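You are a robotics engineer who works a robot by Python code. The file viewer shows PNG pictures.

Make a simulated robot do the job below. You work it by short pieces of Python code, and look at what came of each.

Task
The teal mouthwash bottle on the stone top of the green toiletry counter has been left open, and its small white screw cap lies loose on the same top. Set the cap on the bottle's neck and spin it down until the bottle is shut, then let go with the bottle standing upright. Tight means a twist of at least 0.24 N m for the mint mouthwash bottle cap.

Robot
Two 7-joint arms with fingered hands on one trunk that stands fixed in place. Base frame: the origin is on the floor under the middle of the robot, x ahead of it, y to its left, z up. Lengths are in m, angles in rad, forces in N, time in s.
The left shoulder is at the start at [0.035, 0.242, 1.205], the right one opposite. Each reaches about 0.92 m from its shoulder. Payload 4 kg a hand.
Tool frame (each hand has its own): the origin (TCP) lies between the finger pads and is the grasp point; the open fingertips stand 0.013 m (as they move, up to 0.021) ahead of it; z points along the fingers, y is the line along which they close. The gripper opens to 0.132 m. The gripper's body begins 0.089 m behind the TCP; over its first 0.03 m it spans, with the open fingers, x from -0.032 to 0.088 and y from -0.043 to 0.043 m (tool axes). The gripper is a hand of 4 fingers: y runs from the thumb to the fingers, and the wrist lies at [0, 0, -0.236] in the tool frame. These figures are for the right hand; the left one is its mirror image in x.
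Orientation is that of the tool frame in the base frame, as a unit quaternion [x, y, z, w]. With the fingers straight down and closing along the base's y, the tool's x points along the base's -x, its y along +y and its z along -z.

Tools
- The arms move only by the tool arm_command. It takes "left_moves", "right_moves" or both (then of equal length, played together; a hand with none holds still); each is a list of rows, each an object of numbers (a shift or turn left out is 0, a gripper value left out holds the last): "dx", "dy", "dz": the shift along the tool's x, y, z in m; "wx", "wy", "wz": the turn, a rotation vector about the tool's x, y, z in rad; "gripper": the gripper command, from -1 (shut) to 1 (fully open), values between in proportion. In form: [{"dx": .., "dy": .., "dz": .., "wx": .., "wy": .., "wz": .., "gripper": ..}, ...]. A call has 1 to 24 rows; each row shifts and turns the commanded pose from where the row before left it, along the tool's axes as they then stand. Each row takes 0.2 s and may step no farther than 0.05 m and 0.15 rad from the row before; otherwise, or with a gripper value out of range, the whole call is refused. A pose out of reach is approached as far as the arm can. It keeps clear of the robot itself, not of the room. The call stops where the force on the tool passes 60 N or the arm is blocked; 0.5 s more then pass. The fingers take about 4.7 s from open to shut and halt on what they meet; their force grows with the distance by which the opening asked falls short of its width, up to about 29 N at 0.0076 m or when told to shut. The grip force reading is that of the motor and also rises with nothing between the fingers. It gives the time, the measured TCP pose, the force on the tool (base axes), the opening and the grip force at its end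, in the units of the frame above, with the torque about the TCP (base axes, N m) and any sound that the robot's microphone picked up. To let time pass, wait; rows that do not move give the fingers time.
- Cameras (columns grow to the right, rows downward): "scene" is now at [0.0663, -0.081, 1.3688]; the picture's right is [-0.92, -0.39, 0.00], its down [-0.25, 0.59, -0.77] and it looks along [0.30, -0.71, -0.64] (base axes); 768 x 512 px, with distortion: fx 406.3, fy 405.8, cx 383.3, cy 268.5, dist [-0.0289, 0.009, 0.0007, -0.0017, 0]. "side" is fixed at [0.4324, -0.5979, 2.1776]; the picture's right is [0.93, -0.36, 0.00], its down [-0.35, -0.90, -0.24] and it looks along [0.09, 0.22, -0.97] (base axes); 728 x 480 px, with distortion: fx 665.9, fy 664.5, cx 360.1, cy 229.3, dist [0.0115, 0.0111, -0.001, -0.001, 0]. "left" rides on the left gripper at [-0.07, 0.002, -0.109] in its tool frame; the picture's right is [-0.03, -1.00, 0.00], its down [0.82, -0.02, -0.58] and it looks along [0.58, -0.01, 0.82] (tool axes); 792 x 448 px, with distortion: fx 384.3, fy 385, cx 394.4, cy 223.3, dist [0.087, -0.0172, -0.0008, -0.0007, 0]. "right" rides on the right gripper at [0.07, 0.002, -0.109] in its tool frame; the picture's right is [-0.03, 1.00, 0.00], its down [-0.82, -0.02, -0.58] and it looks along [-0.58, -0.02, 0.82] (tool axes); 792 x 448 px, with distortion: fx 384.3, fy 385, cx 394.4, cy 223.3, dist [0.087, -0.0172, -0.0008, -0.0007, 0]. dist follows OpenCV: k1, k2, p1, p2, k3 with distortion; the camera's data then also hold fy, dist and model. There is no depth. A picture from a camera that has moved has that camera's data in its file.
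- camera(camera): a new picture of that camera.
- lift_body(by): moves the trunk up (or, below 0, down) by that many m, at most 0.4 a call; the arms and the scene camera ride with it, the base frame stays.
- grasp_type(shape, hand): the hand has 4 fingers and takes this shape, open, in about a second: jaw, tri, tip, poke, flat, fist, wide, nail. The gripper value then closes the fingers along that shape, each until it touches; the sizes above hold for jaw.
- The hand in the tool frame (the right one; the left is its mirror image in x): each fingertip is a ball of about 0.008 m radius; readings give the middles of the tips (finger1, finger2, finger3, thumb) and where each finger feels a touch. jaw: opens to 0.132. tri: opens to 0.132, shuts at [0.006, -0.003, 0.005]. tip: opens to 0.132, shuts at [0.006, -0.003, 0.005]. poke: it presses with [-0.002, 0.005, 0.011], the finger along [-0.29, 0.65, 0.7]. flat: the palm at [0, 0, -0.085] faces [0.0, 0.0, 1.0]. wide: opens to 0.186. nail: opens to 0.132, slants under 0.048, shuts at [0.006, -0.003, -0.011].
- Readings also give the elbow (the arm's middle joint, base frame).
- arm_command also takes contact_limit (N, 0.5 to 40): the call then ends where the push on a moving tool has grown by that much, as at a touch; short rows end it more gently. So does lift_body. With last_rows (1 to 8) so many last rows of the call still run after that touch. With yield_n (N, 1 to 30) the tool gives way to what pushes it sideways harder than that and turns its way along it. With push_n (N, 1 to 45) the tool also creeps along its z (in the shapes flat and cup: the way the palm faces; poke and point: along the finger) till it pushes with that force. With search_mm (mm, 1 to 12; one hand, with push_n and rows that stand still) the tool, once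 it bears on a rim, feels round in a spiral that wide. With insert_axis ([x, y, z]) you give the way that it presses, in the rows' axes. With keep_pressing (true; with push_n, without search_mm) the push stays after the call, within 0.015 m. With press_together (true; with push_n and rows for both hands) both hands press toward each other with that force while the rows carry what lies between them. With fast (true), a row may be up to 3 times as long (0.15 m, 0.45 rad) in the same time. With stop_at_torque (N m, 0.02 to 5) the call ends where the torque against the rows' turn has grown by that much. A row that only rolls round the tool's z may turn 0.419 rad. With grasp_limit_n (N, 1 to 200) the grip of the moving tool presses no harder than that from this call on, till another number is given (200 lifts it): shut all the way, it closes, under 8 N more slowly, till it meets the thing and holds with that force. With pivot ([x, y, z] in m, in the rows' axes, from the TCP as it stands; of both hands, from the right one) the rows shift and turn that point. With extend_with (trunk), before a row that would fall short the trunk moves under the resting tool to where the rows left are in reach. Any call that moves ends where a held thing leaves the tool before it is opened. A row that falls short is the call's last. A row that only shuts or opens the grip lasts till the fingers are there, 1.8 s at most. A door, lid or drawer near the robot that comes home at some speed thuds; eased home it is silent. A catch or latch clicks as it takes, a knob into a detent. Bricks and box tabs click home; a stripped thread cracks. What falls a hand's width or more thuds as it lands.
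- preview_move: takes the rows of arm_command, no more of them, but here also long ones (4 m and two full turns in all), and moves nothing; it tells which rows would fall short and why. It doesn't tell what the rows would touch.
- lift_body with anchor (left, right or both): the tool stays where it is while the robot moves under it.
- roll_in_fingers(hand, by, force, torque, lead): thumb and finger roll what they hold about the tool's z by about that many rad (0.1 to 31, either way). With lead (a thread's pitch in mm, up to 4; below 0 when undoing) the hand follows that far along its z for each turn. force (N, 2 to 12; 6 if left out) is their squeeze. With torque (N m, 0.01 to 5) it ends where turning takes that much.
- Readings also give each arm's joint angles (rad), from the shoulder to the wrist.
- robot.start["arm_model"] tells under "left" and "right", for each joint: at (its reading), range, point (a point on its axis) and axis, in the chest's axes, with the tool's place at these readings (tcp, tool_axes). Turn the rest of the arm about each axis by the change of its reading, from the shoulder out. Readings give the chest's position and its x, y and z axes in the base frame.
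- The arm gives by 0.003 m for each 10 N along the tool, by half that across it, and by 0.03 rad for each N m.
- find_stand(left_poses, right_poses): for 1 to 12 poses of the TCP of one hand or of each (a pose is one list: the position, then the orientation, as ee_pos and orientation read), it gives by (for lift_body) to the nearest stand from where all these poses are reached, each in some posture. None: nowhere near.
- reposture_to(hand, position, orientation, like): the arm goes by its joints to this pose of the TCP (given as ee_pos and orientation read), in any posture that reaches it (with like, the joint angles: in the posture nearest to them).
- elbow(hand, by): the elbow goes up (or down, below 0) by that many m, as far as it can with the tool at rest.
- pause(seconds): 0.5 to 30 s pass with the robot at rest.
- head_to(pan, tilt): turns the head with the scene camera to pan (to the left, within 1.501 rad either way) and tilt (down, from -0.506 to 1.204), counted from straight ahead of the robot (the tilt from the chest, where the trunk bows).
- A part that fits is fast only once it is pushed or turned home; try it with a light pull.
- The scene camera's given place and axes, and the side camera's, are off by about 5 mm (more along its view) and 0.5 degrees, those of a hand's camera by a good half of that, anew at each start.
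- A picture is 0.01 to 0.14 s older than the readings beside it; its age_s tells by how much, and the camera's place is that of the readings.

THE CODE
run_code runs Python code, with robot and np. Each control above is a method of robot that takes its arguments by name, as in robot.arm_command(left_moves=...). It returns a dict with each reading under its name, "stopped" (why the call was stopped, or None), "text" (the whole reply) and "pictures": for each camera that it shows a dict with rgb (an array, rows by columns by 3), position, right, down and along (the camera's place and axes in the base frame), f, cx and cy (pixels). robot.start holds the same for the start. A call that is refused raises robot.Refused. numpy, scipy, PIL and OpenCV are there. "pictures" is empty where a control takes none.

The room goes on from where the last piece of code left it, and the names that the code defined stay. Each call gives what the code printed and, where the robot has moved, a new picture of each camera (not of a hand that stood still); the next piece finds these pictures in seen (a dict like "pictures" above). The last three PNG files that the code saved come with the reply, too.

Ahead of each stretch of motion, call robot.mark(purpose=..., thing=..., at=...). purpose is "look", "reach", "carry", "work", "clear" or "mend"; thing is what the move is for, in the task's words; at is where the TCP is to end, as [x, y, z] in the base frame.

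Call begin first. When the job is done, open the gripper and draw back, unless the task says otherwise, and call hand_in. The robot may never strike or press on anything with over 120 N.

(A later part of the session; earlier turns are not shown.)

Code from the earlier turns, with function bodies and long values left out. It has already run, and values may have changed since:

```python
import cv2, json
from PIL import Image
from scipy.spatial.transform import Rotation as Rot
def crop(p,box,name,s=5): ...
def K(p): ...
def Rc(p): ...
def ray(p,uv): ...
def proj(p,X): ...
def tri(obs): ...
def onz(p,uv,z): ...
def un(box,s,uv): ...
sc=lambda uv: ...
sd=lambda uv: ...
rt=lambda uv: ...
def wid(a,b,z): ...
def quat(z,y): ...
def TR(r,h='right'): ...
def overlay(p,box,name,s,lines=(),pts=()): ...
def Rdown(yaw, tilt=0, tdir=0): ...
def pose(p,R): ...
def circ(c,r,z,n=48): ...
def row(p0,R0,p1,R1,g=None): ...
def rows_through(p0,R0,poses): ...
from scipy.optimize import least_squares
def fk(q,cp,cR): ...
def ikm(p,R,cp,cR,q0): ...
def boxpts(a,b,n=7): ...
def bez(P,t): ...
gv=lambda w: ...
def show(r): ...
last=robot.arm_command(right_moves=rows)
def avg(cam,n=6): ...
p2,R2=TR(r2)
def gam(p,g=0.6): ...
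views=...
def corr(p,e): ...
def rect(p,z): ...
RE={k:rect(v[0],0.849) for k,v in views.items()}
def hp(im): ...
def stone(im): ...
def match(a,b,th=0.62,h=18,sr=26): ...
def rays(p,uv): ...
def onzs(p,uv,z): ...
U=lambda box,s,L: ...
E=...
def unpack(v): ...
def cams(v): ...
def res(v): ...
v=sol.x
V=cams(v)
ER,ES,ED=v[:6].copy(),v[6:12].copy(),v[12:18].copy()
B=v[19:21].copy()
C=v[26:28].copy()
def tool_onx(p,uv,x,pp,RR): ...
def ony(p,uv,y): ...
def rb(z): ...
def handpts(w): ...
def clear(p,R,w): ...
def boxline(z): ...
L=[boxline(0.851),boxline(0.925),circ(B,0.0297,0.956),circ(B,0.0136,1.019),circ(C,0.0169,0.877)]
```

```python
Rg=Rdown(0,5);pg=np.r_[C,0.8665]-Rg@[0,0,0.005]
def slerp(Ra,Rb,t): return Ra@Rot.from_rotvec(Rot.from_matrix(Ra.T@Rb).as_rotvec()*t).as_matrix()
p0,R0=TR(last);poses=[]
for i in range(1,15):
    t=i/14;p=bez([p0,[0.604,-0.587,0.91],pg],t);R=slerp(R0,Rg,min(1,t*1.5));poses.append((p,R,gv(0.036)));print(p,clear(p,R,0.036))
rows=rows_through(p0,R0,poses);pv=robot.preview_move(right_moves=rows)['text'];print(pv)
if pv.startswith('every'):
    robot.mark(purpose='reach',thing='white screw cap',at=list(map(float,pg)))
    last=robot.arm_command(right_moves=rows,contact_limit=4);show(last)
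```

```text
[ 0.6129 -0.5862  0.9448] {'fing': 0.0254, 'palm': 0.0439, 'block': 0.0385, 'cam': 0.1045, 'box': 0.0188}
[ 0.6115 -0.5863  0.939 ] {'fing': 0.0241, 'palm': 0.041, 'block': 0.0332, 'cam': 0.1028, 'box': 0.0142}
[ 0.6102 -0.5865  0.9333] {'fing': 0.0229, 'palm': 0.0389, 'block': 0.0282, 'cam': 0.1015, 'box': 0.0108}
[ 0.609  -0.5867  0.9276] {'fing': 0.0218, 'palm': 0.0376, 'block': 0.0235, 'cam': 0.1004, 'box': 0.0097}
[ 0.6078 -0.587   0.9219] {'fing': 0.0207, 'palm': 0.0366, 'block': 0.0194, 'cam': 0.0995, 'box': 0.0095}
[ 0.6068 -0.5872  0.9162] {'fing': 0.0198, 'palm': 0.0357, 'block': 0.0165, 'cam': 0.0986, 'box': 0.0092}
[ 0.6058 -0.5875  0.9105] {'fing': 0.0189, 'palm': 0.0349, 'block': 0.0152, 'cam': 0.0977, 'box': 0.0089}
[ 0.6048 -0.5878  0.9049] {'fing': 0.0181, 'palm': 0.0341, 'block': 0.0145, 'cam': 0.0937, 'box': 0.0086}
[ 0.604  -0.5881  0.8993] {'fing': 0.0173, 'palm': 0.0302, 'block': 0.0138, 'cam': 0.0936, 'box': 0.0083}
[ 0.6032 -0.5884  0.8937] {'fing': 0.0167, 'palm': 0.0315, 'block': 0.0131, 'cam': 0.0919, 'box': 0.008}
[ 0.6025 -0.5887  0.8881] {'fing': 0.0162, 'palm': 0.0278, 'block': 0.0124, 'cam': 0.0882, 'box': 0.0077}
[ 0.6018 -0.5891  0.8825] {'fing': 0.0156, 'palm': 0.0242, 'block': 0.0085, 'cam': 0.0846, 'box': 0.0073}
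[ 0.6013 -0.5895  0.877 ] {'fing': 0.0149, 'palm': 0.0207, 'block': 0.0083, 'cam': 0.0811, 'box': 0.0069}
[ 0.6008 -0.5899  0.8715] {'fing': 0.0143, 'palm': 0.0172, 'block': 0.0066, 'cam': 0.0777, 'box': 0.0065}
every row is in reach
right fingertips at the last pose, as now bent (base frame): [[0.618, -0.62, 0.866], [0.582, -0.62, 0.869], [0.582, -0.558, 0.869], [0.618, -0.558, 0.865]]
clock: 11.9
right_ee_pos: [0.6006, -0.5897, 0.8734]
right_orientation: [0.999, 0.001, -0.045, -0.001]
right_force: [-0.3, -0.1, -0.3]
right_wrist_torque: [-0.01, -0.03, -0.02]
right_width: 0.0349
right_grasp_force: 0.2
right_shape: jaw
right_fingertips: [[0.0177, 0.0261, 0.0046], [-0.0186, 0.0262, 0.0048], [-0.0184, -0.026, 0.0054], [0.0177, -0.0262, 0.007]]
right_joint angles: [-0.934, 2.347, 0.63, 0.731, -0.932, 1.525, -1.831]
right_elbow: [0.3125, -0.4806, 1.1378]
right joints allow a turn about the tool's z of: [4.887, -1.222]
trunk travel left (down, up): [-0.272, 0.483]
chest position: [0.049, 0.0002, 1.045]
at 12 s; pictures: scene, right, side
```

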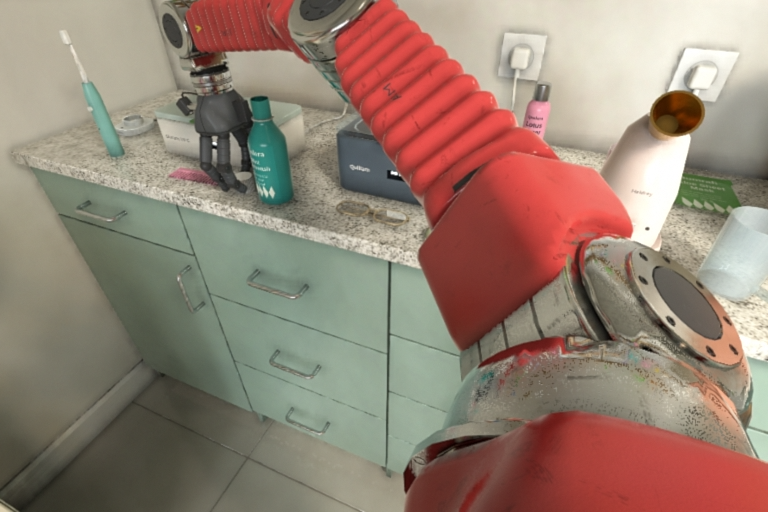

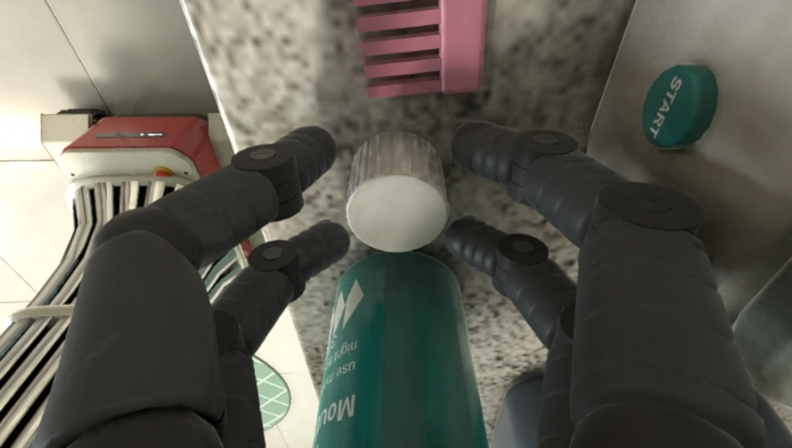

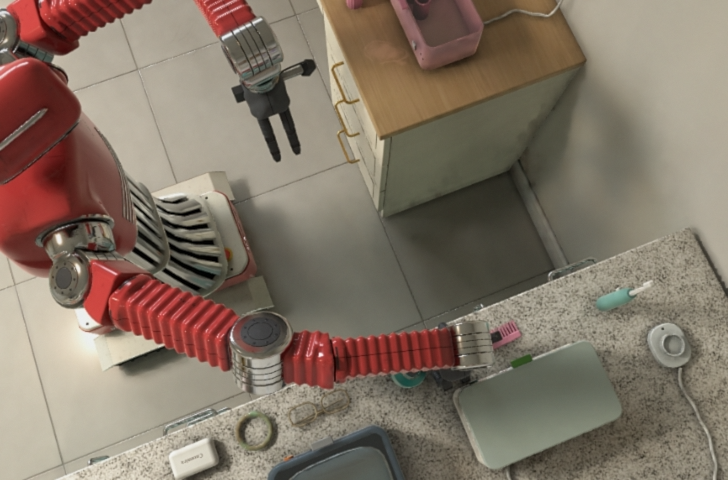

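```python
P3=dict(seen);r3=last;p3,R3=TR(r3);P3['right']=avg('right',4)
c3=corr(P3['right'],ER)
L=[circ(B,0.0297,0.853),circ(C,0.0169,0.877),circ(C,0.0169,0.851)]
def ballring(p,X,r):
    d=X-p['position'];d/=np.linalg.norm(d);a=np.cross(d,[0,0,1.]);a/=np.linalg.norm(a);b=np.cross(d,a)
    return [X+r*(a*np.cos(t)+b*np.sin(t)) for t in np.linspace(0,2*np.pi,40)]
overlay(gam(c3,0.6),(270,100,530,300),'a.png',5,L+[ballring(c3,p3+R3@np.array(t),0.008) for t in r3['right_fingertips']])
overlay(gam(corr(P3['scene'],ES),0.7),(160,70,310,220),'b.png',6,[circ(B,0.0136,1.019),circ(B,0.0297,0.956)])
```

```text
at 12 s; pictures: a.png, b.png
```

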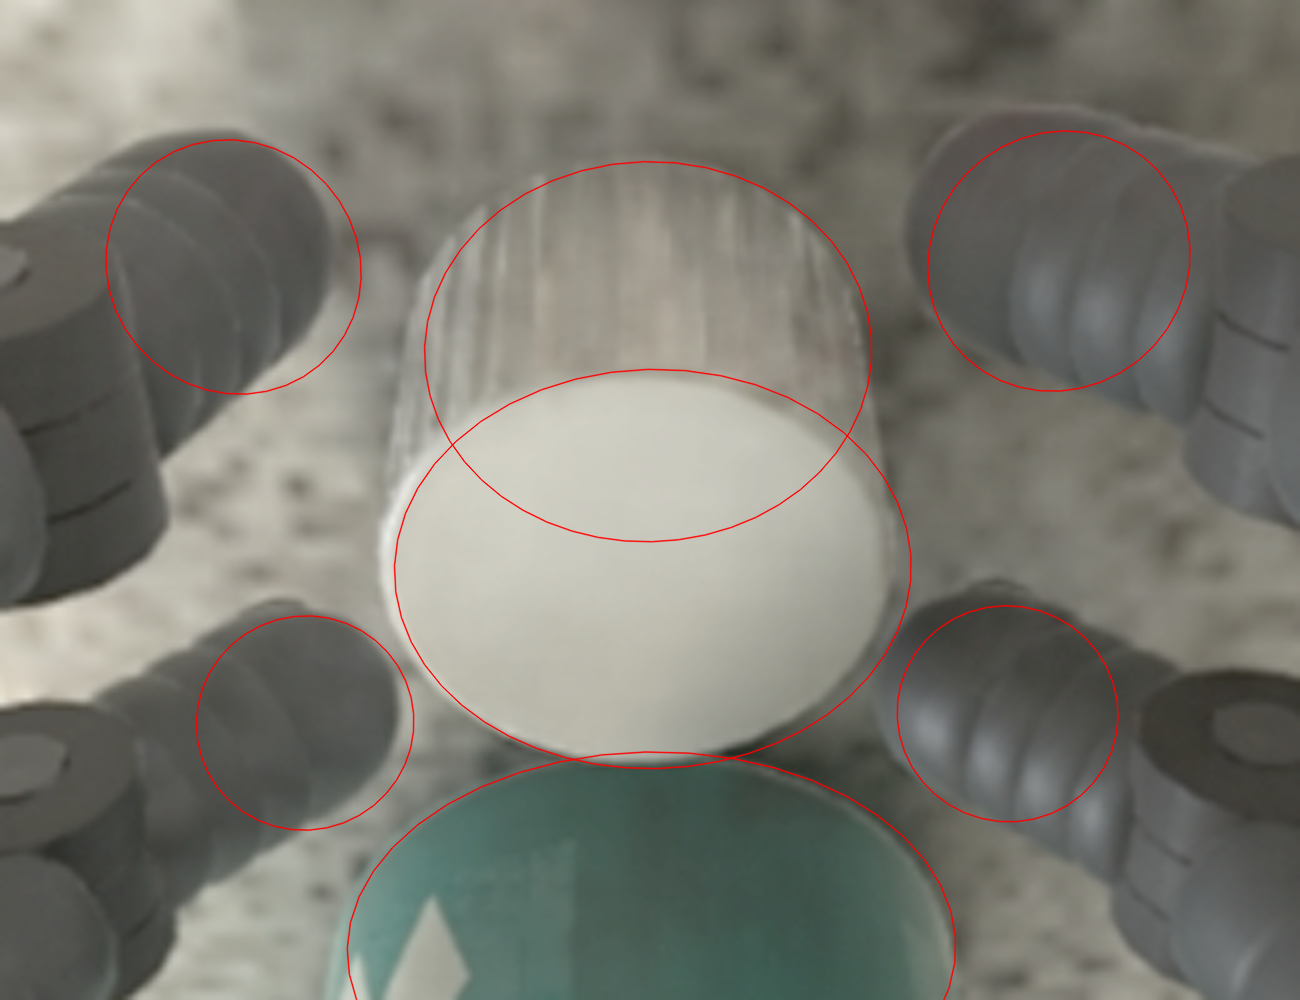

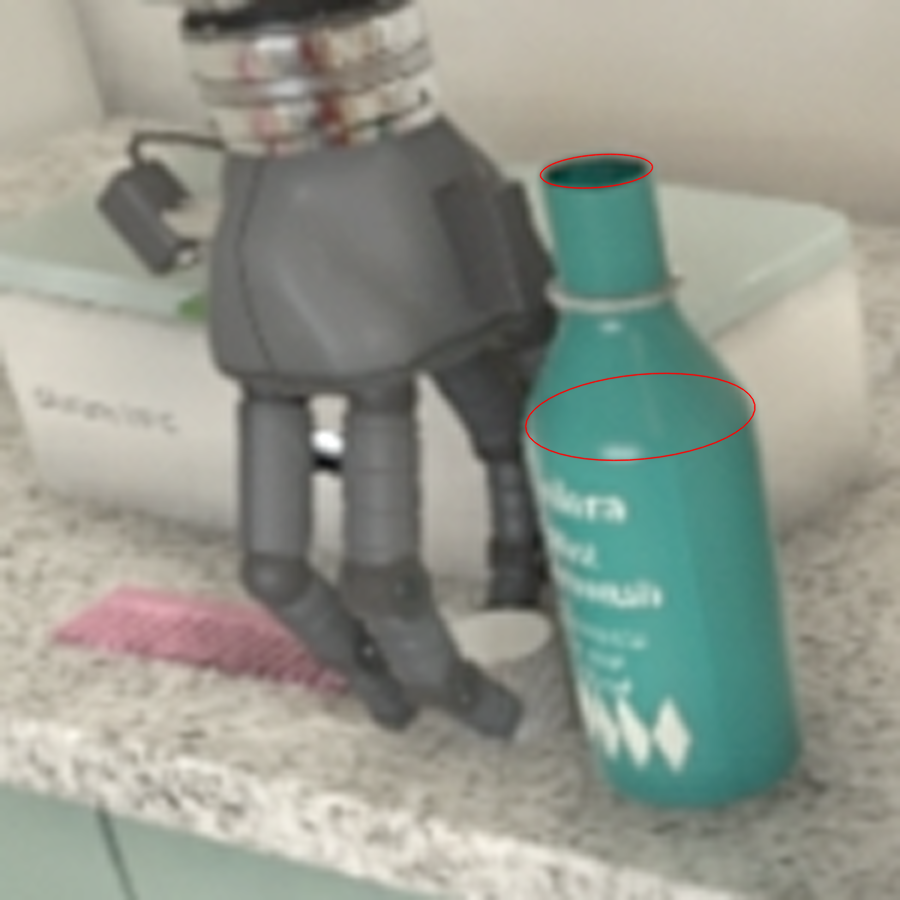

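```python
last=robot.arm_command(right_moves=[row(p3,R3,p3+[0,0,-0.0015],R3,-1),{'gripper':-1},{'gripper':-1}]);show(last)
```

```text
clock: 12.9
right_ee_pos: [0.6004, -0.5887, 0.8706]
right_orientation: [0.999, 0.001, -0.045, -0.001]
right_force: [0.5, -0.2, 0.7]
right_mean force: [0.12, -0.78, -0.29]
right_wrist_torque: [-0.03, 0.02, 0.0]
right_width: 0.0096
right_grasp_force: 0.1
right_shape: jaw
right_fingertips: [[0.0182, 0.016, 0.0045], [-0.0181, 0.0157, 0.0064], [-0.0181, -0.0149, 0.0049], [0.0174, -0.0128, 0.0058]]
right_touch: [[0.0129, 0.01, 0.0064], [-0.0127, 0.0124, 0.005], -, [0.0132, -0.0091, 0.0073]]
right_joint angles: [-0.935, 2.344, 0.63, 0.735, -0.932, 1.52, -1.831]
right_elbow: [0.3132, -0.4809, 1.1339]
right joints allow a turn about the tool's z of: [4.887, -1.222]
trunk travel left (down, up): [-0.272, 0.483]
chest position: [0.0489, 0.0002, 1.045]
at 13 s; pictures: scene, right, side
```

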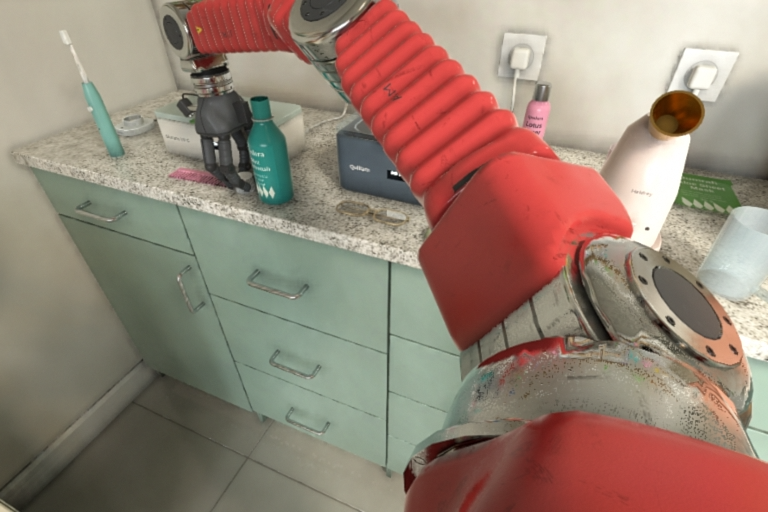

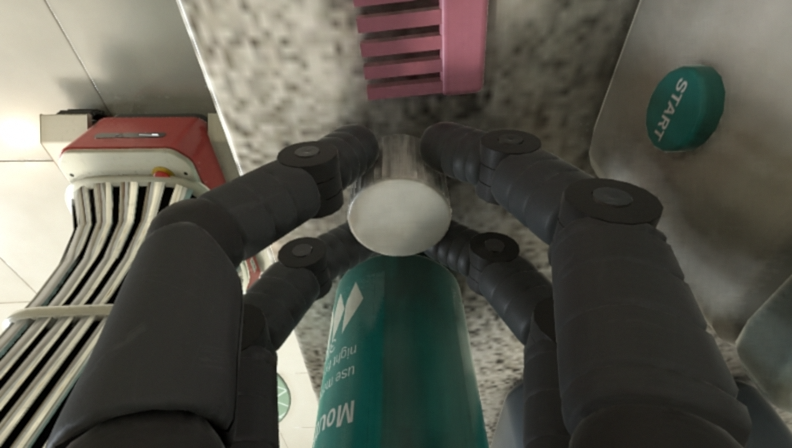

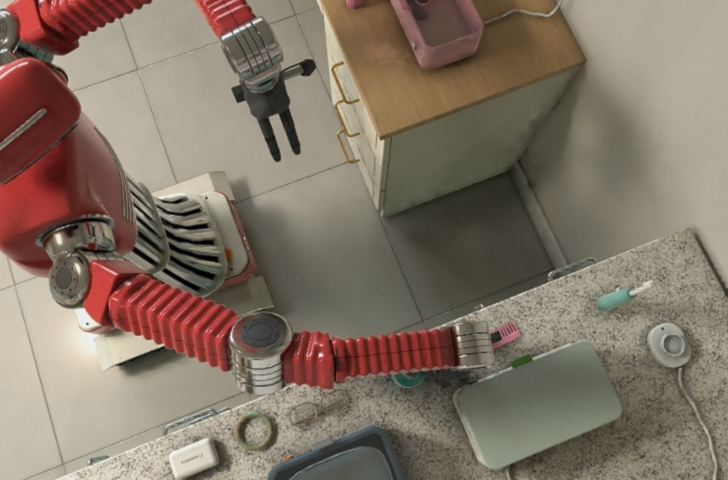

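```python
last=robot.pause(seconds=0.6);show(last)
```

```text
clock: 13.5
right_ee_pos: [0.6004, -0.5887, 0.8706]
right_orientation: [0.999, 0.001, -0.045, -0.001]
right_force: [0.5, -0.9, -0.1]
right_mean force: [0.17, 0.09, -0.02]
right_wrist_torque: [0.01, 0.01, 0.01]
right_width: 0.0066
right_grasp_force: 19.7
right_shape: jaw
right_fingertips: [[0.0176, 0.011, 0.0044], [-0.0181, 0.0108, 0.0044], [-0.0176, -0.0115, 0.0038], [0.02, -0.0025, 0.0031]]
right_touch: [[0.0137, 0.0076, 0.0071], [-0.0151, 0.0076, 0.0037], [-0.0149, -0.0079, 0.0056], [0.0158, -0.0009, 0.0018]]
right_joint angles: [-0.935, 2.346, 0.63, 0.735, -0.932, 1.52, -1.831]
right_elbow: [0.3132, -0.4809, 1.1339]
trunk travel left (down, up): [-0.272, 0.483]
chest position: [0.0489, 0.0002, 1.045]
at 13 s; pictures: scene, right, side
```

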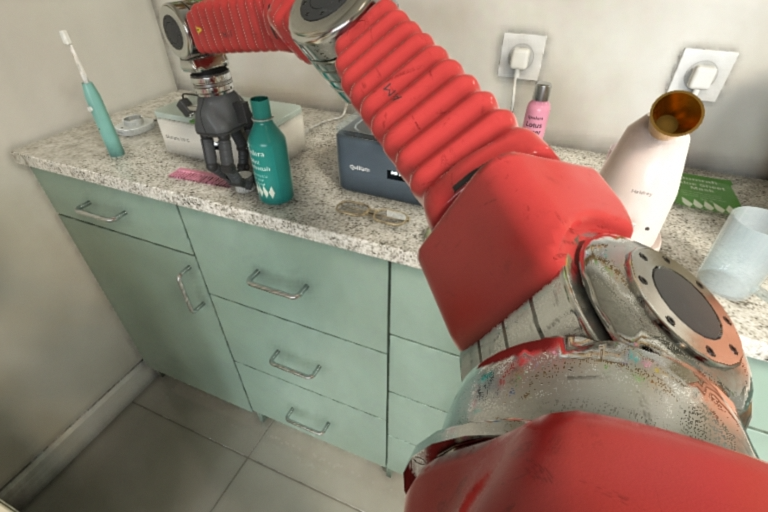

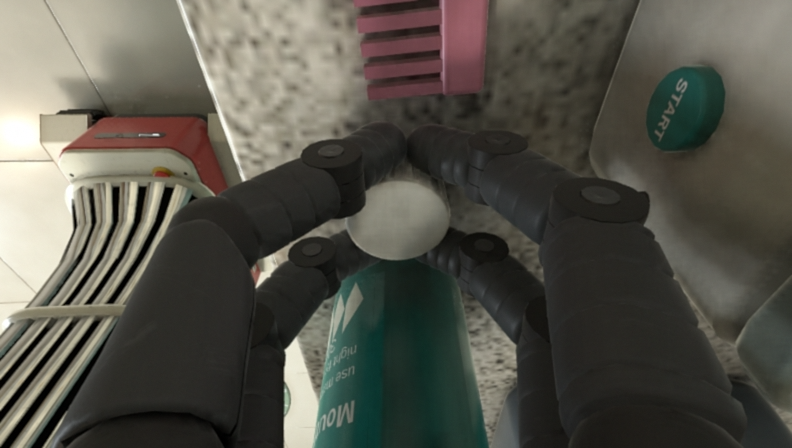

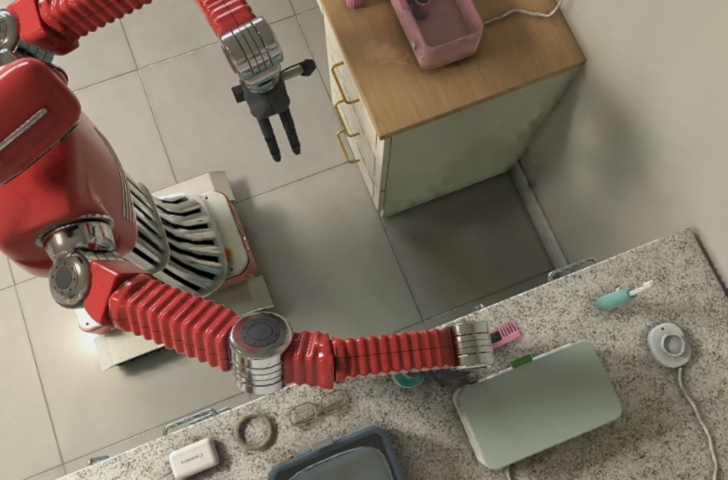

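```python
q=robot.camera(camera='right');show(q)
P4=dict(seen);r4=last;p4,R4=TR(r4);P4['right']=avg('right',5);P4['scene']=avg('scene',5)
c4=corr(P4['right'],ER)
overlay(gam(c4,0.5),(270,100,530,300),'a.png',5,L+[ballring(c4,p4+R4@np.array(t),0.008) for t in r4['right_fingertips']])
overlay(gam(corr(P4['scene'],ES),0.7),(190,130,300,215),'b.png',9,[])
```

```text
taken
at 13 s; pictures: a.png, b.png
```

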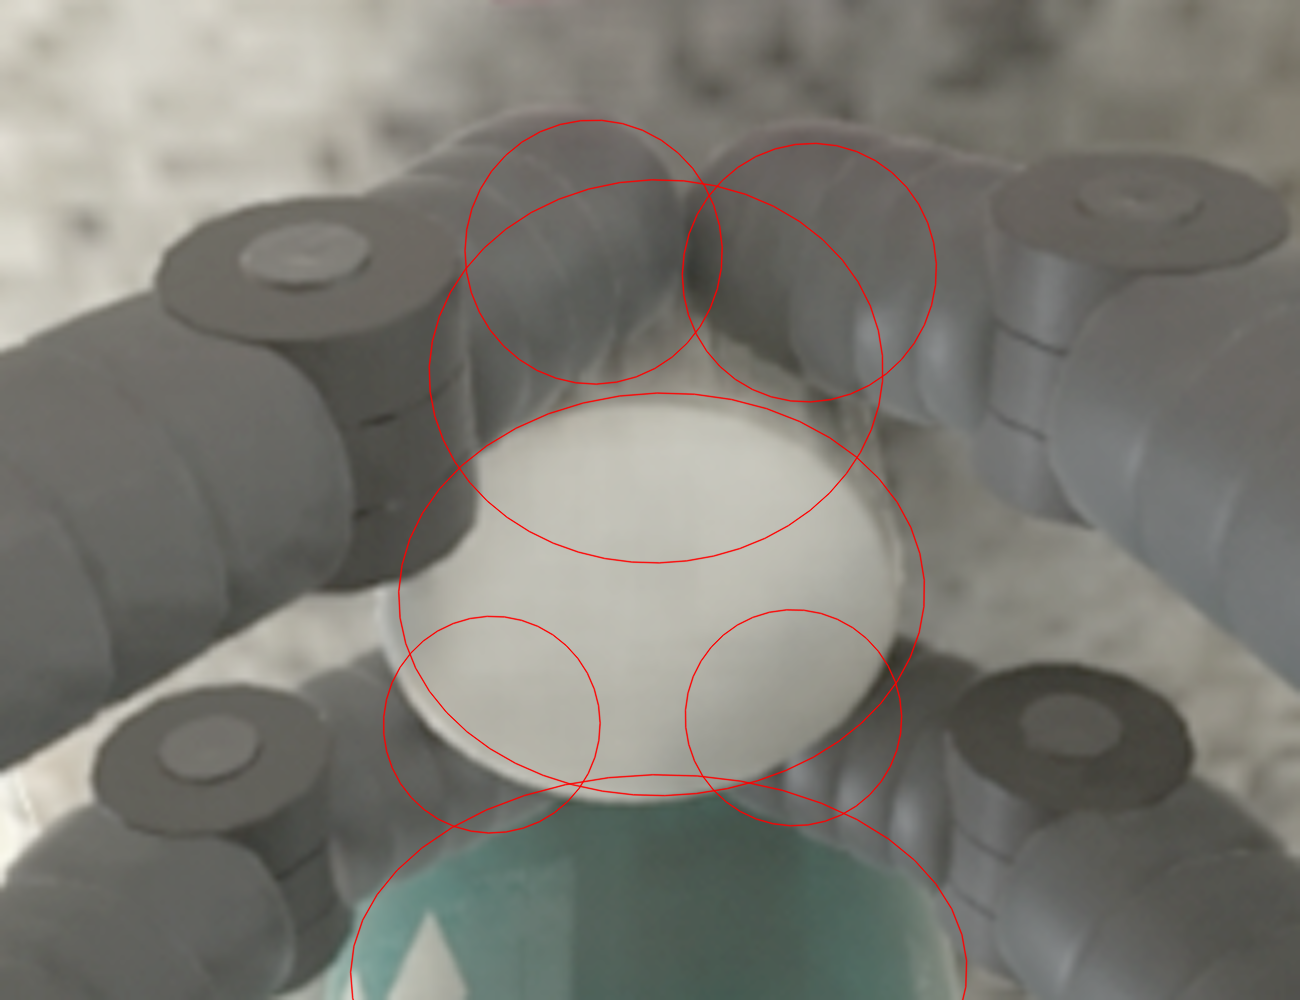

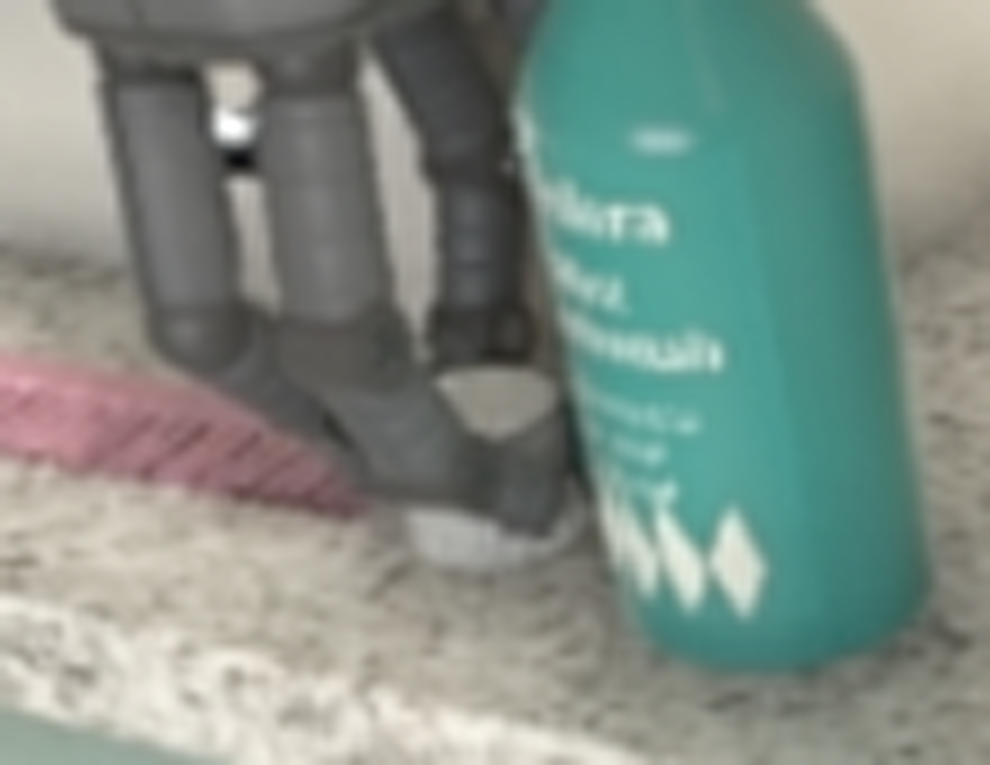

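```python
views['r3']=(P3['right'],'r');views['r4']=(P4['right'],'r')
for k in ['r3','r4']: RE[k]=rect(views[k][0],0.849)
for a,b in [('r2','r3'),('r3','r4'),('r0','r3'),('r3','d')]: match(a,b)
E+=[('r3','captop',U((270,100),5,[(378,565),(897,555),(640,765),(640,368),(460,705),(820,700)])),('r3','capbot',U((270,100),5,[(635,160),(485,205),(425,275),(790,205),(850,280)]))]
v0=np.r_[v,np.zeros(12)]
sol=least_squares(res,v0,loss='soft_l1',x_scale=0.001);v=sol.x
print(unpack(v),np.sqrt(np.mean(sol.fun**2)));print(v[30:].reshape(-1,6))
V=cams(v);ER,ES,ED=v[:6].copy(),v[6:12].copy(),v[12:18].copy();B=v[19:21].copy();C=v[26:28].copy();ZC,ZN,ZR,ZS,ZT,RC,RN=v[18],v[22],v[23],v[25],v[29],v[28],v[21]
X=onzs(V['r4'],U((270,100),5,[(379,600),(905,580),(640,802),(640,396),(460,742),(820,735)]),ZT)
C4=least_squares(lambda c:np.linalg.norm(X[:,:2]-c,axis=1)-RC,C).x;print('cap now',C4,C)
HC=ZT-ZC
cb=R4.T@(np.r_[C4,ZC]-p4);ca=R4.T@[0,0,-1.];print('cap bottom in tool',cb,'axis',ca,'at tips',cb-ca*0.015)
def Rz(d): return Rot.from_rotvec([0,0,np.radians(d)]).as_matrix()
Rh=Rz(62)@R4;ph=np.r_[B,ZN+0.012]-Rh@cb
poses=[];n=20
for i in range(1,n+1):
    t=i/n;s=0.4*t+0.6*(3*t*t-2*t**3)
    p=bez([p4,p4+[0.008,0.002,0.07],[0.61,-0.58,1.03],[0.59,-0.585,1.085],[0.54,-0.589,1.075],ph],s)
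    a=np.clip((s-0.3)/0.65,0,1);R=Rz(62*a)@R4
    poses.append((p,R));cc=p+R@cb
    print(p,round(62*a),min(clear(p,R,0.01).values()),'cap',round(np.linalg.norm(cc[:2]-B)-RC-rb(cc[2]),4),round(cc[2]-ZN,4))
rows=rows_through(p4,R4,poses);print(max(np.linalg.norm([r['wx'],r['wy'],r['wz']]) for r in rows))
print(robot.preview_move(right_moves=rows)['text'])
```

```text
r2 r3 45 [ 0.066  -1.2593]
r3 r4 43 [ 0.4326 -0.6947]
r0 r3 37 [-1.3415  1.2812]
r3 d 36 [-1.5395  4.7823]
({'r': array([-0.0006, -0.0015, -0.    , -0.0027,  0.0002,  0.0039]), 's': array([-0.0003, -0.0023,  0.0008,  0.0004,  0.0025, -0.0008]), 'd': array([-0.0001, -0.0011, -0.0024,  0.0044,  0.    , -0.0016])}, np.float64(0.8492812821455366), {'neck': (array([ 0.5317, -0.5884]), np.float64(0.01365490944817801), np.float64(1.0178433606849484)), 'ringin': (array([ 0.5317, -0.5884]), np.float64(0.01365490944817801), np.float64(0.9909601978619741)), 'sh': (array([ 0.5317, -0.5884]), np.float64(0.029748063590331126), np.float64(0.9548305915033368)), 'captop': (array([ 0.6005, -0.5895]), np.float64(0.016966636516061805), np.float64(0.8756704508414014)), 'capbot': (array([ 0.6005, -0.5895]), np.float64(0.016966636516061805), np.float64(0.8492812821455366))}) 0.9103761112274212
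[[-0.0002  0.0002 -0.0001 -0.0011  0.0002 -0.0012]
 [ 0.0002 -0.0002  0.0001  0.0009  0.0006  0.0003]
 [-0.0009 -0.0004  0.0002  0.0006 -0.0022 -0.0004]
 [ 0.     -0.0001  0.      0.0002  0.     -0.0001]
 [-0.      0.0001 -0.     -0.0002 -0.      0.0001]
 [-0.     -0.     -0.      0.      0.     -0.    ]
 [ 0.0001  0.      0.0001  0.0001 -0.001   0.0007]
 [ 0.0002  0.0005 -0.0006 -0.001   0.0023  0.0005]]
cap now [ 0.5987 -0.5896] [ 0.6005 -0.5895]
cap bottom in tool [0.0002 0.001  0.0214] axis [0.0899 0.0021 0.9959] at tips [-0.0012  0.0009  0.0064]
[ 0.6013 -0.5884  0.8792] 0 0.0082 cap 0.0209 -0.1599
[ 0.6024 -0.588   0.891 ] 0 0.0126 cap 0.022 -0.1482
[ 0.6035 -0.5874  0.9057] 0 0.0137 cap 0.0231 -0.1335
[ 0.6044 -0.5867  0.9229] 0 0.0145 cap 0.0239 -0.1163
[ 0.6047 -0.586   0.942 ] 0 0.0148 cap 0.0243 -0.0972
[ 0.6042 -0.5853  0.9622] 0 0.0143 cap 0.0238 -0.077
[ 0.6027 -0.5847  0.9826] 1 0.0198 cap 0.0246 -0.0565
[ 0.5998 -0.5844  1.0023] 7 0.0228 cap 0.0324 -0.0368
[ 0.5955 -0.5843  1.0204] 13 0.0211 cap 0.0317 -0.0188
[ 0.5898 -0.5845  1.0359] 19 0.0146 cap 0.0261 -0.0032
[ 0.5829 -0.5849  1.0484] 25 0.017 cap 0.0193 0.0093
[ 0.575  -0.5854  1.0575] 31 0.0249 cap 0.0116 0.0184
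[ 0.5666 -0.586   1.0632] 37 0.0296 cap 0.0034 0.0241
[ 0.5584 -0.5865  1.0659] 43 0.0315 cap -0.0047 0.0267
[ 0.5507 -0.5869  1.0659] 48 0.031 cap -0.0121 0.0267
[ 0.5442 -0.5871  1.064 ] 53 0.0284 cap -0.0185 0.0249
[ 0.539  -0.5871  1.0609] 58 0.0252 cap -0.0235 0.0218
[ 0.5353 -0.587   1.0574] 61 0.0216 cap -0.0271 0.0182
[ 0.533  -0.5868  1.054 ] 62 0.0182 cap -0.0294 0.0148
[ 0.5317 -0.5865  1.0512] 62 0.0154 cap -0.0307 0.012
0.1079606972845171
every row is in reach
right fingertips at the last pose, as now bent (base frame): [[0.55, -0.576, 1.045], [0.533, -0.608, 1.049], [0.514, -0.598, 1.049], [0.54, -0.567, 1.047]]
at 13 s; pictures: scene, side
```

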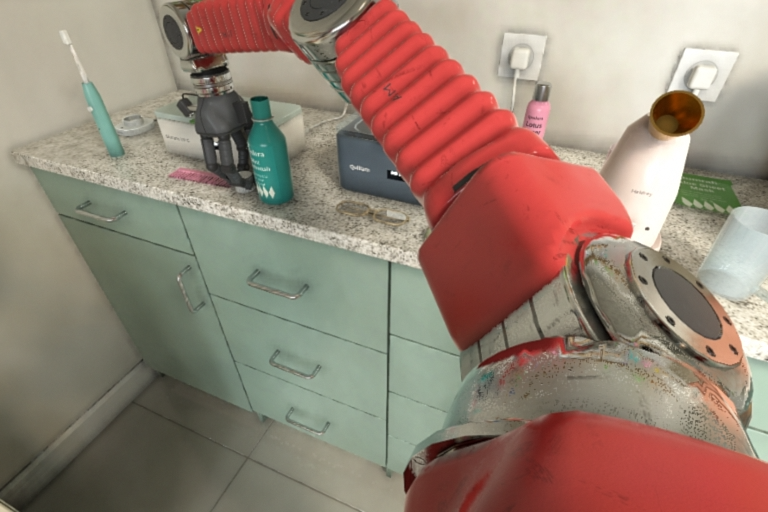

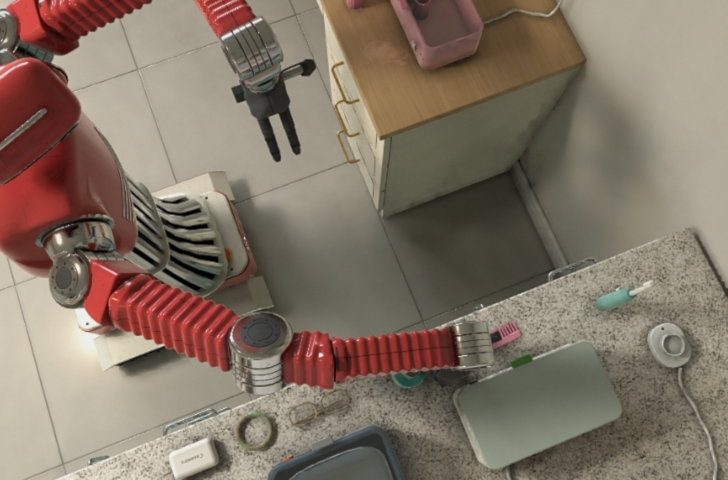

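```python
robot.mark(purpose='carry',thing='white screw cap',at=[0.5317,-0.587,1.025])
last=robot.arm_command(right_moves=rows);show(last)
r5=last;p5,R5=TR(r5);P5={k:avg(k,4) for k in ['right','scene']}
def circ3(c,a,r,n=48):
    u=np.cross(a,[0,1,0.]);u/=np.linalg.norm(u);w=np.cross(a,u);return [c+r*(u*np.cos(t)+w*np.sin(t)) for t in np.linspace(0,2*np.pi,n+1)]
def model(p,R): return [circ(B,RN,ZN),circ(B,0.0297,ZS),circ3(p+R@cb,R@ca,RC),circ3(p+R@(cb-ca*HC),R@ca,RC)]
overlay(gam(corr(P5['right'],ER),0.6),(270,30,530,300),'a.png',5,model(p5,R5))
overlay(gam(corr(P5['scene'],ES),0.7),(220,45,300,150),'b.png',10,model(p5,R5))
```

```text
clock: 17.8
right_ee_pos: [0.5331, -0.5869, 1.0519]
right_orientation: [0.855, 0.516, -0.042, 0.024]
right_force: [0.2, -0.6, 0.3]
right_wrist_torque: [0.01, 0.03, -0.01]
right_width: 0.0057
right_grasp_force: 21.1
right_shape: jaw
right_fingertips: [[0.0176, 0.011, 0.0044], [-0.0181, 0.0108, 0.0044], [-0.0176, -0.0115, 0.0038], [0.0212, -0.0012, 0.0023]]
right_touch: [[0.0147, 0.008, 0.0075], [-0.015, 0.0082, 0.0041], [-0.0153, -0.0086, 0.0052], [0.0157, -0.0017, 0.0015]]
right_joint angles: [-0.463, 2.243, 0.649, 1.005, -1.157, 1.787, -2.775]
right_elbow: [0.2258, -0.5057, 1.2157]
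right joints allow a turn about the tool's z of: [5.934, -0.175]
trunk travel left (down, up): [-0.272, 0.483]
chest position: [0.0489, 0.0001, 1.045]
at 18 s; pictures: scene, right, side, a.png, b.png
```

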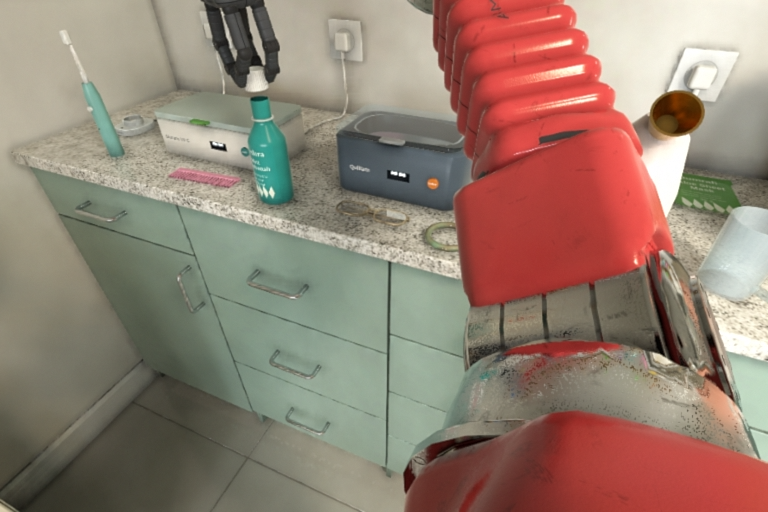

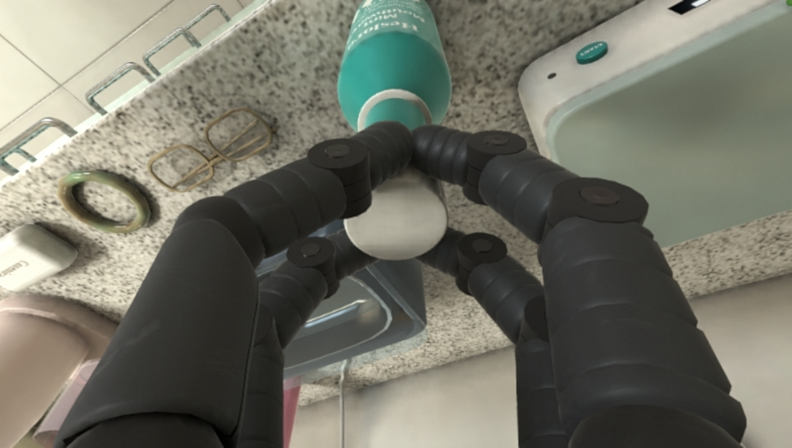

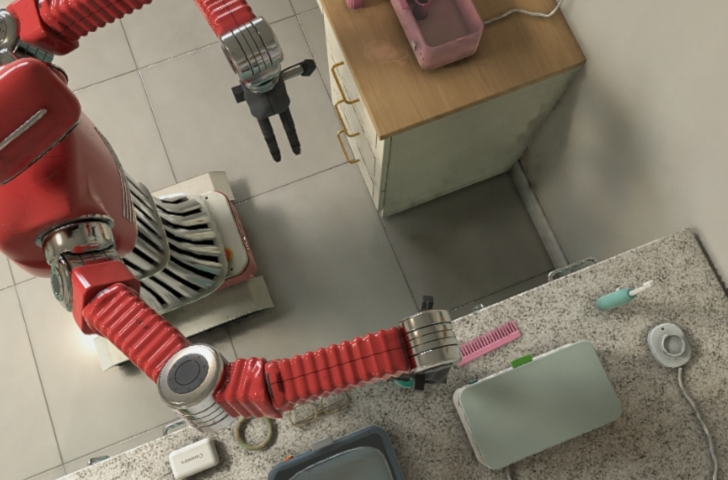

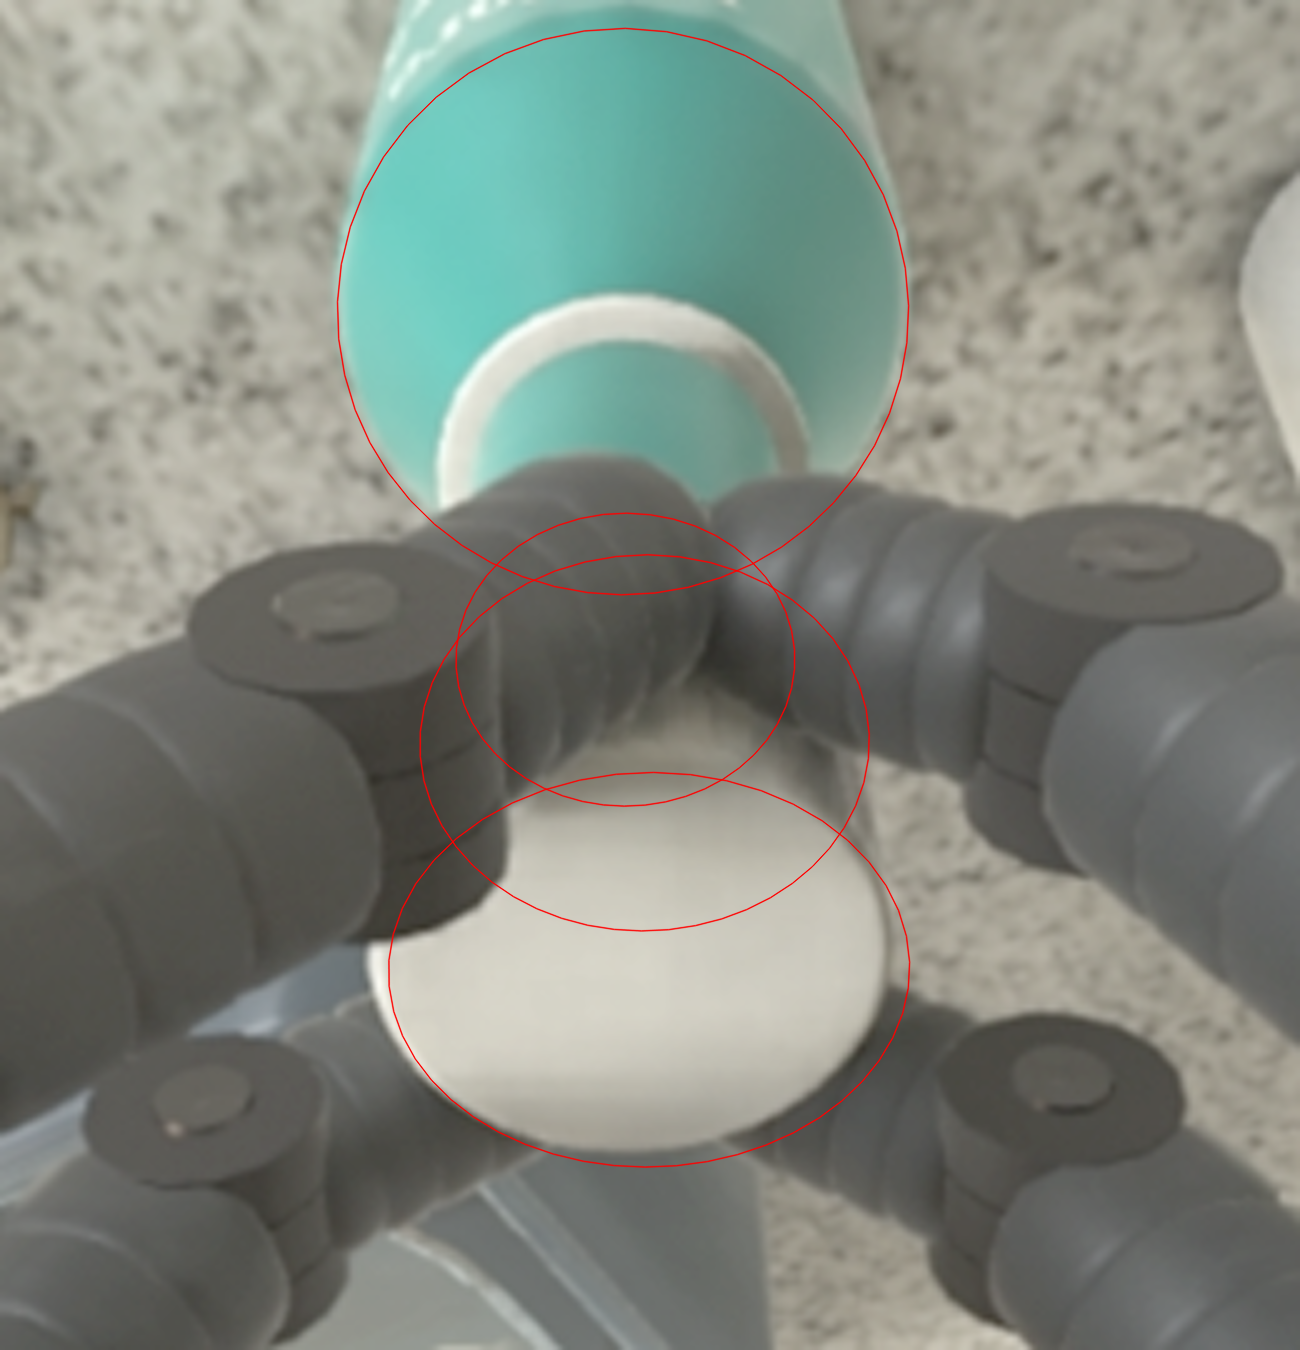

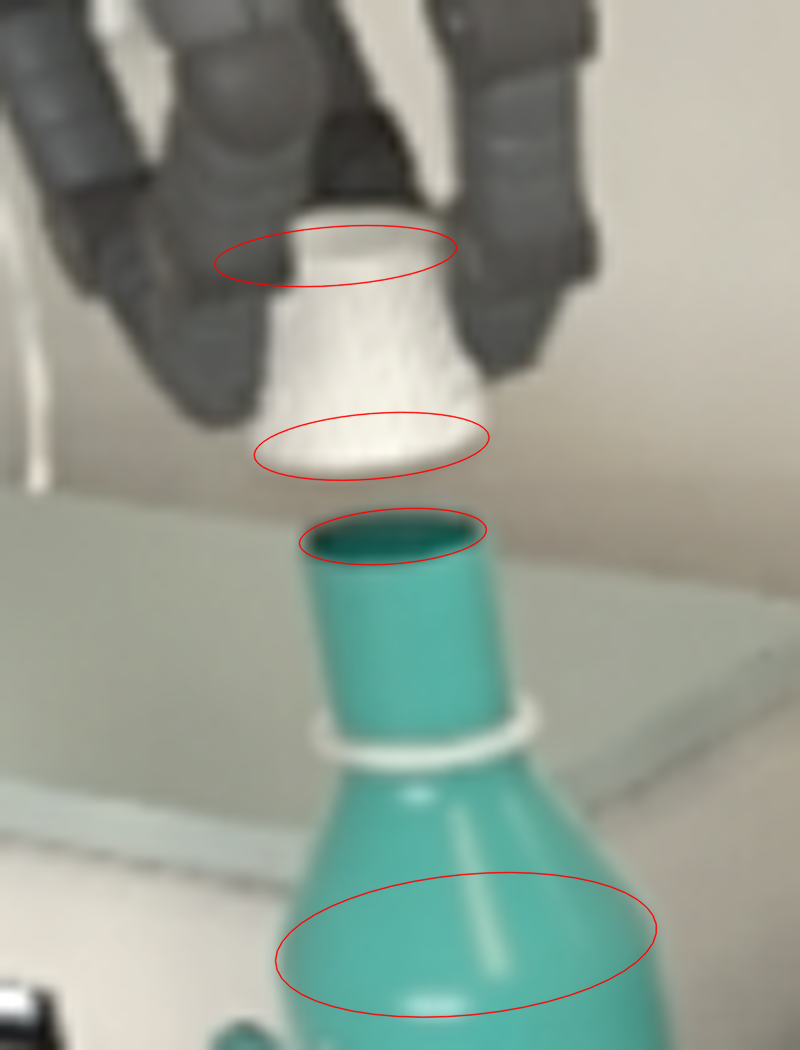

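```python
views['r5']=(P5['right'],'r');views['s5']=(P5['scene'],'s')
for k in ['r5','s5']: RE[k]=rect(views[k][0],0.849)
for a,b in [('r5','r0'),('r5','r1'),('r2','r5'),('r3','r5'),('s5','d'),('s5','s2')]: match(a,b)
E+=[('r5','ringin',U((270,30),5,[(625,339),(540,362),(490,418),(477,470),(705,360),(760,418),(773,465)])),('r5','sh',U((270,30),5,[(336,305),(909,305)])),
    ('s5','neck',U((220,45),10,[(299,545),(488,530),(395,511),(395,564)]))]
sol=least_squares(res,np.r_[v,np.zeros(12)],loss='soft_l1',x_scale=0.001);v=sol.x
print(unpack(v),np.median(abs(sol.fun)));print(v[30:].reshape(-1,6)[-4:])
V=cams(v);ER,ES,ED=v[:6].copy(),v[6:12].copy(),v[12:18].copy();B=v[19:21].copy();C=v[26:28].copy();ZC,ZN,ZR,ZS,ZT,RC,RN=v[18],v[22],v[23],v[25],v[29],v[28],v[21];HC=ZT-ZC
def stretch(p,box,name,s):
    x0,y0,x1,y1=box;g=p['rgb'][y0:y1,x0:x1].astype(np.float32)
    g=cv2.resize(g,None,fx=s,fy=s,interpolation=cv2.INTER_CUBIC);g=g+1.2*(g-cv2.GaussianBlur(g,(0,0),3*s))
    Image.fromarray((255*np.clip(g/255,0,1)**0.7).astype(np.uint8)).save(name)
stretch(P5['right'],(335,150,465,270),'a.png',8);stretch(P4['right'],(335,150,465,270),'b.png',8);crop(gam(P5['scene'],1.3),(236,58,280,108),'c.png',20)
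```

```text
r5 r0 123 [-0.6886  0.3572]
r5 r1 128 [1.0636 0.9566]
r2 r5 14 [ 1.7376 -3.2399]
r3 r5 4 [ 1.1634 -2.2266]
s5 d 369 [-2.5445  9.9329]
s5 s2 539 [-0.0143  0.0754]
({'r': array([-0.0008, -0.0009,  0.0002, -0.0018,  0.0004,  0.0042]), 's': array([-0.0009, -0.0024,  0.0012,  0.0006,  0.0031, -0.0009]), 'd': array([ 0.0006, -0.001 , -0.0006,  0.0043, -0.0005, -0.0016])}, np.float64(0.8495399548663563), {'neck': (array([ 0.5318, -0.5883]), np.float64(0.013660175785796178), np.float64(1.017876290153096)), 'ringin': (array([ 0.5318, -0.5883]), np.float64(0.013660175785796178), np.float64(0.9911194249662787)), 'sh': (array([ 0.5318, -0.5883]), np.float64(0.029716300849410793), np.float64(0.9551410133684436)), 'captop': (array([ 0.6002, -0.5894]), np.float64(0.016941041212176863), np.float64(0.8759300899483775)), 'capbot': (array([ 0.6002, -0.5894]), np.float64(0.016941041212176863), np.float64(0.8495399548663563))}) 0.13234147679284547
[[ 0.0001 -0.0001  0.     -0.     -0.0007  0.0006]
 [ 0.0002  0.0004 -0.0006 -0.0011  0.0026  0.0004]
 [-0.      0.0013 -0.0001  0.      0.0001  0.0002]
 [ 0.      0.     -0.     -0.      0.      0.0001]]
at 18 s; pictures: a.png, b.png, c.png
```

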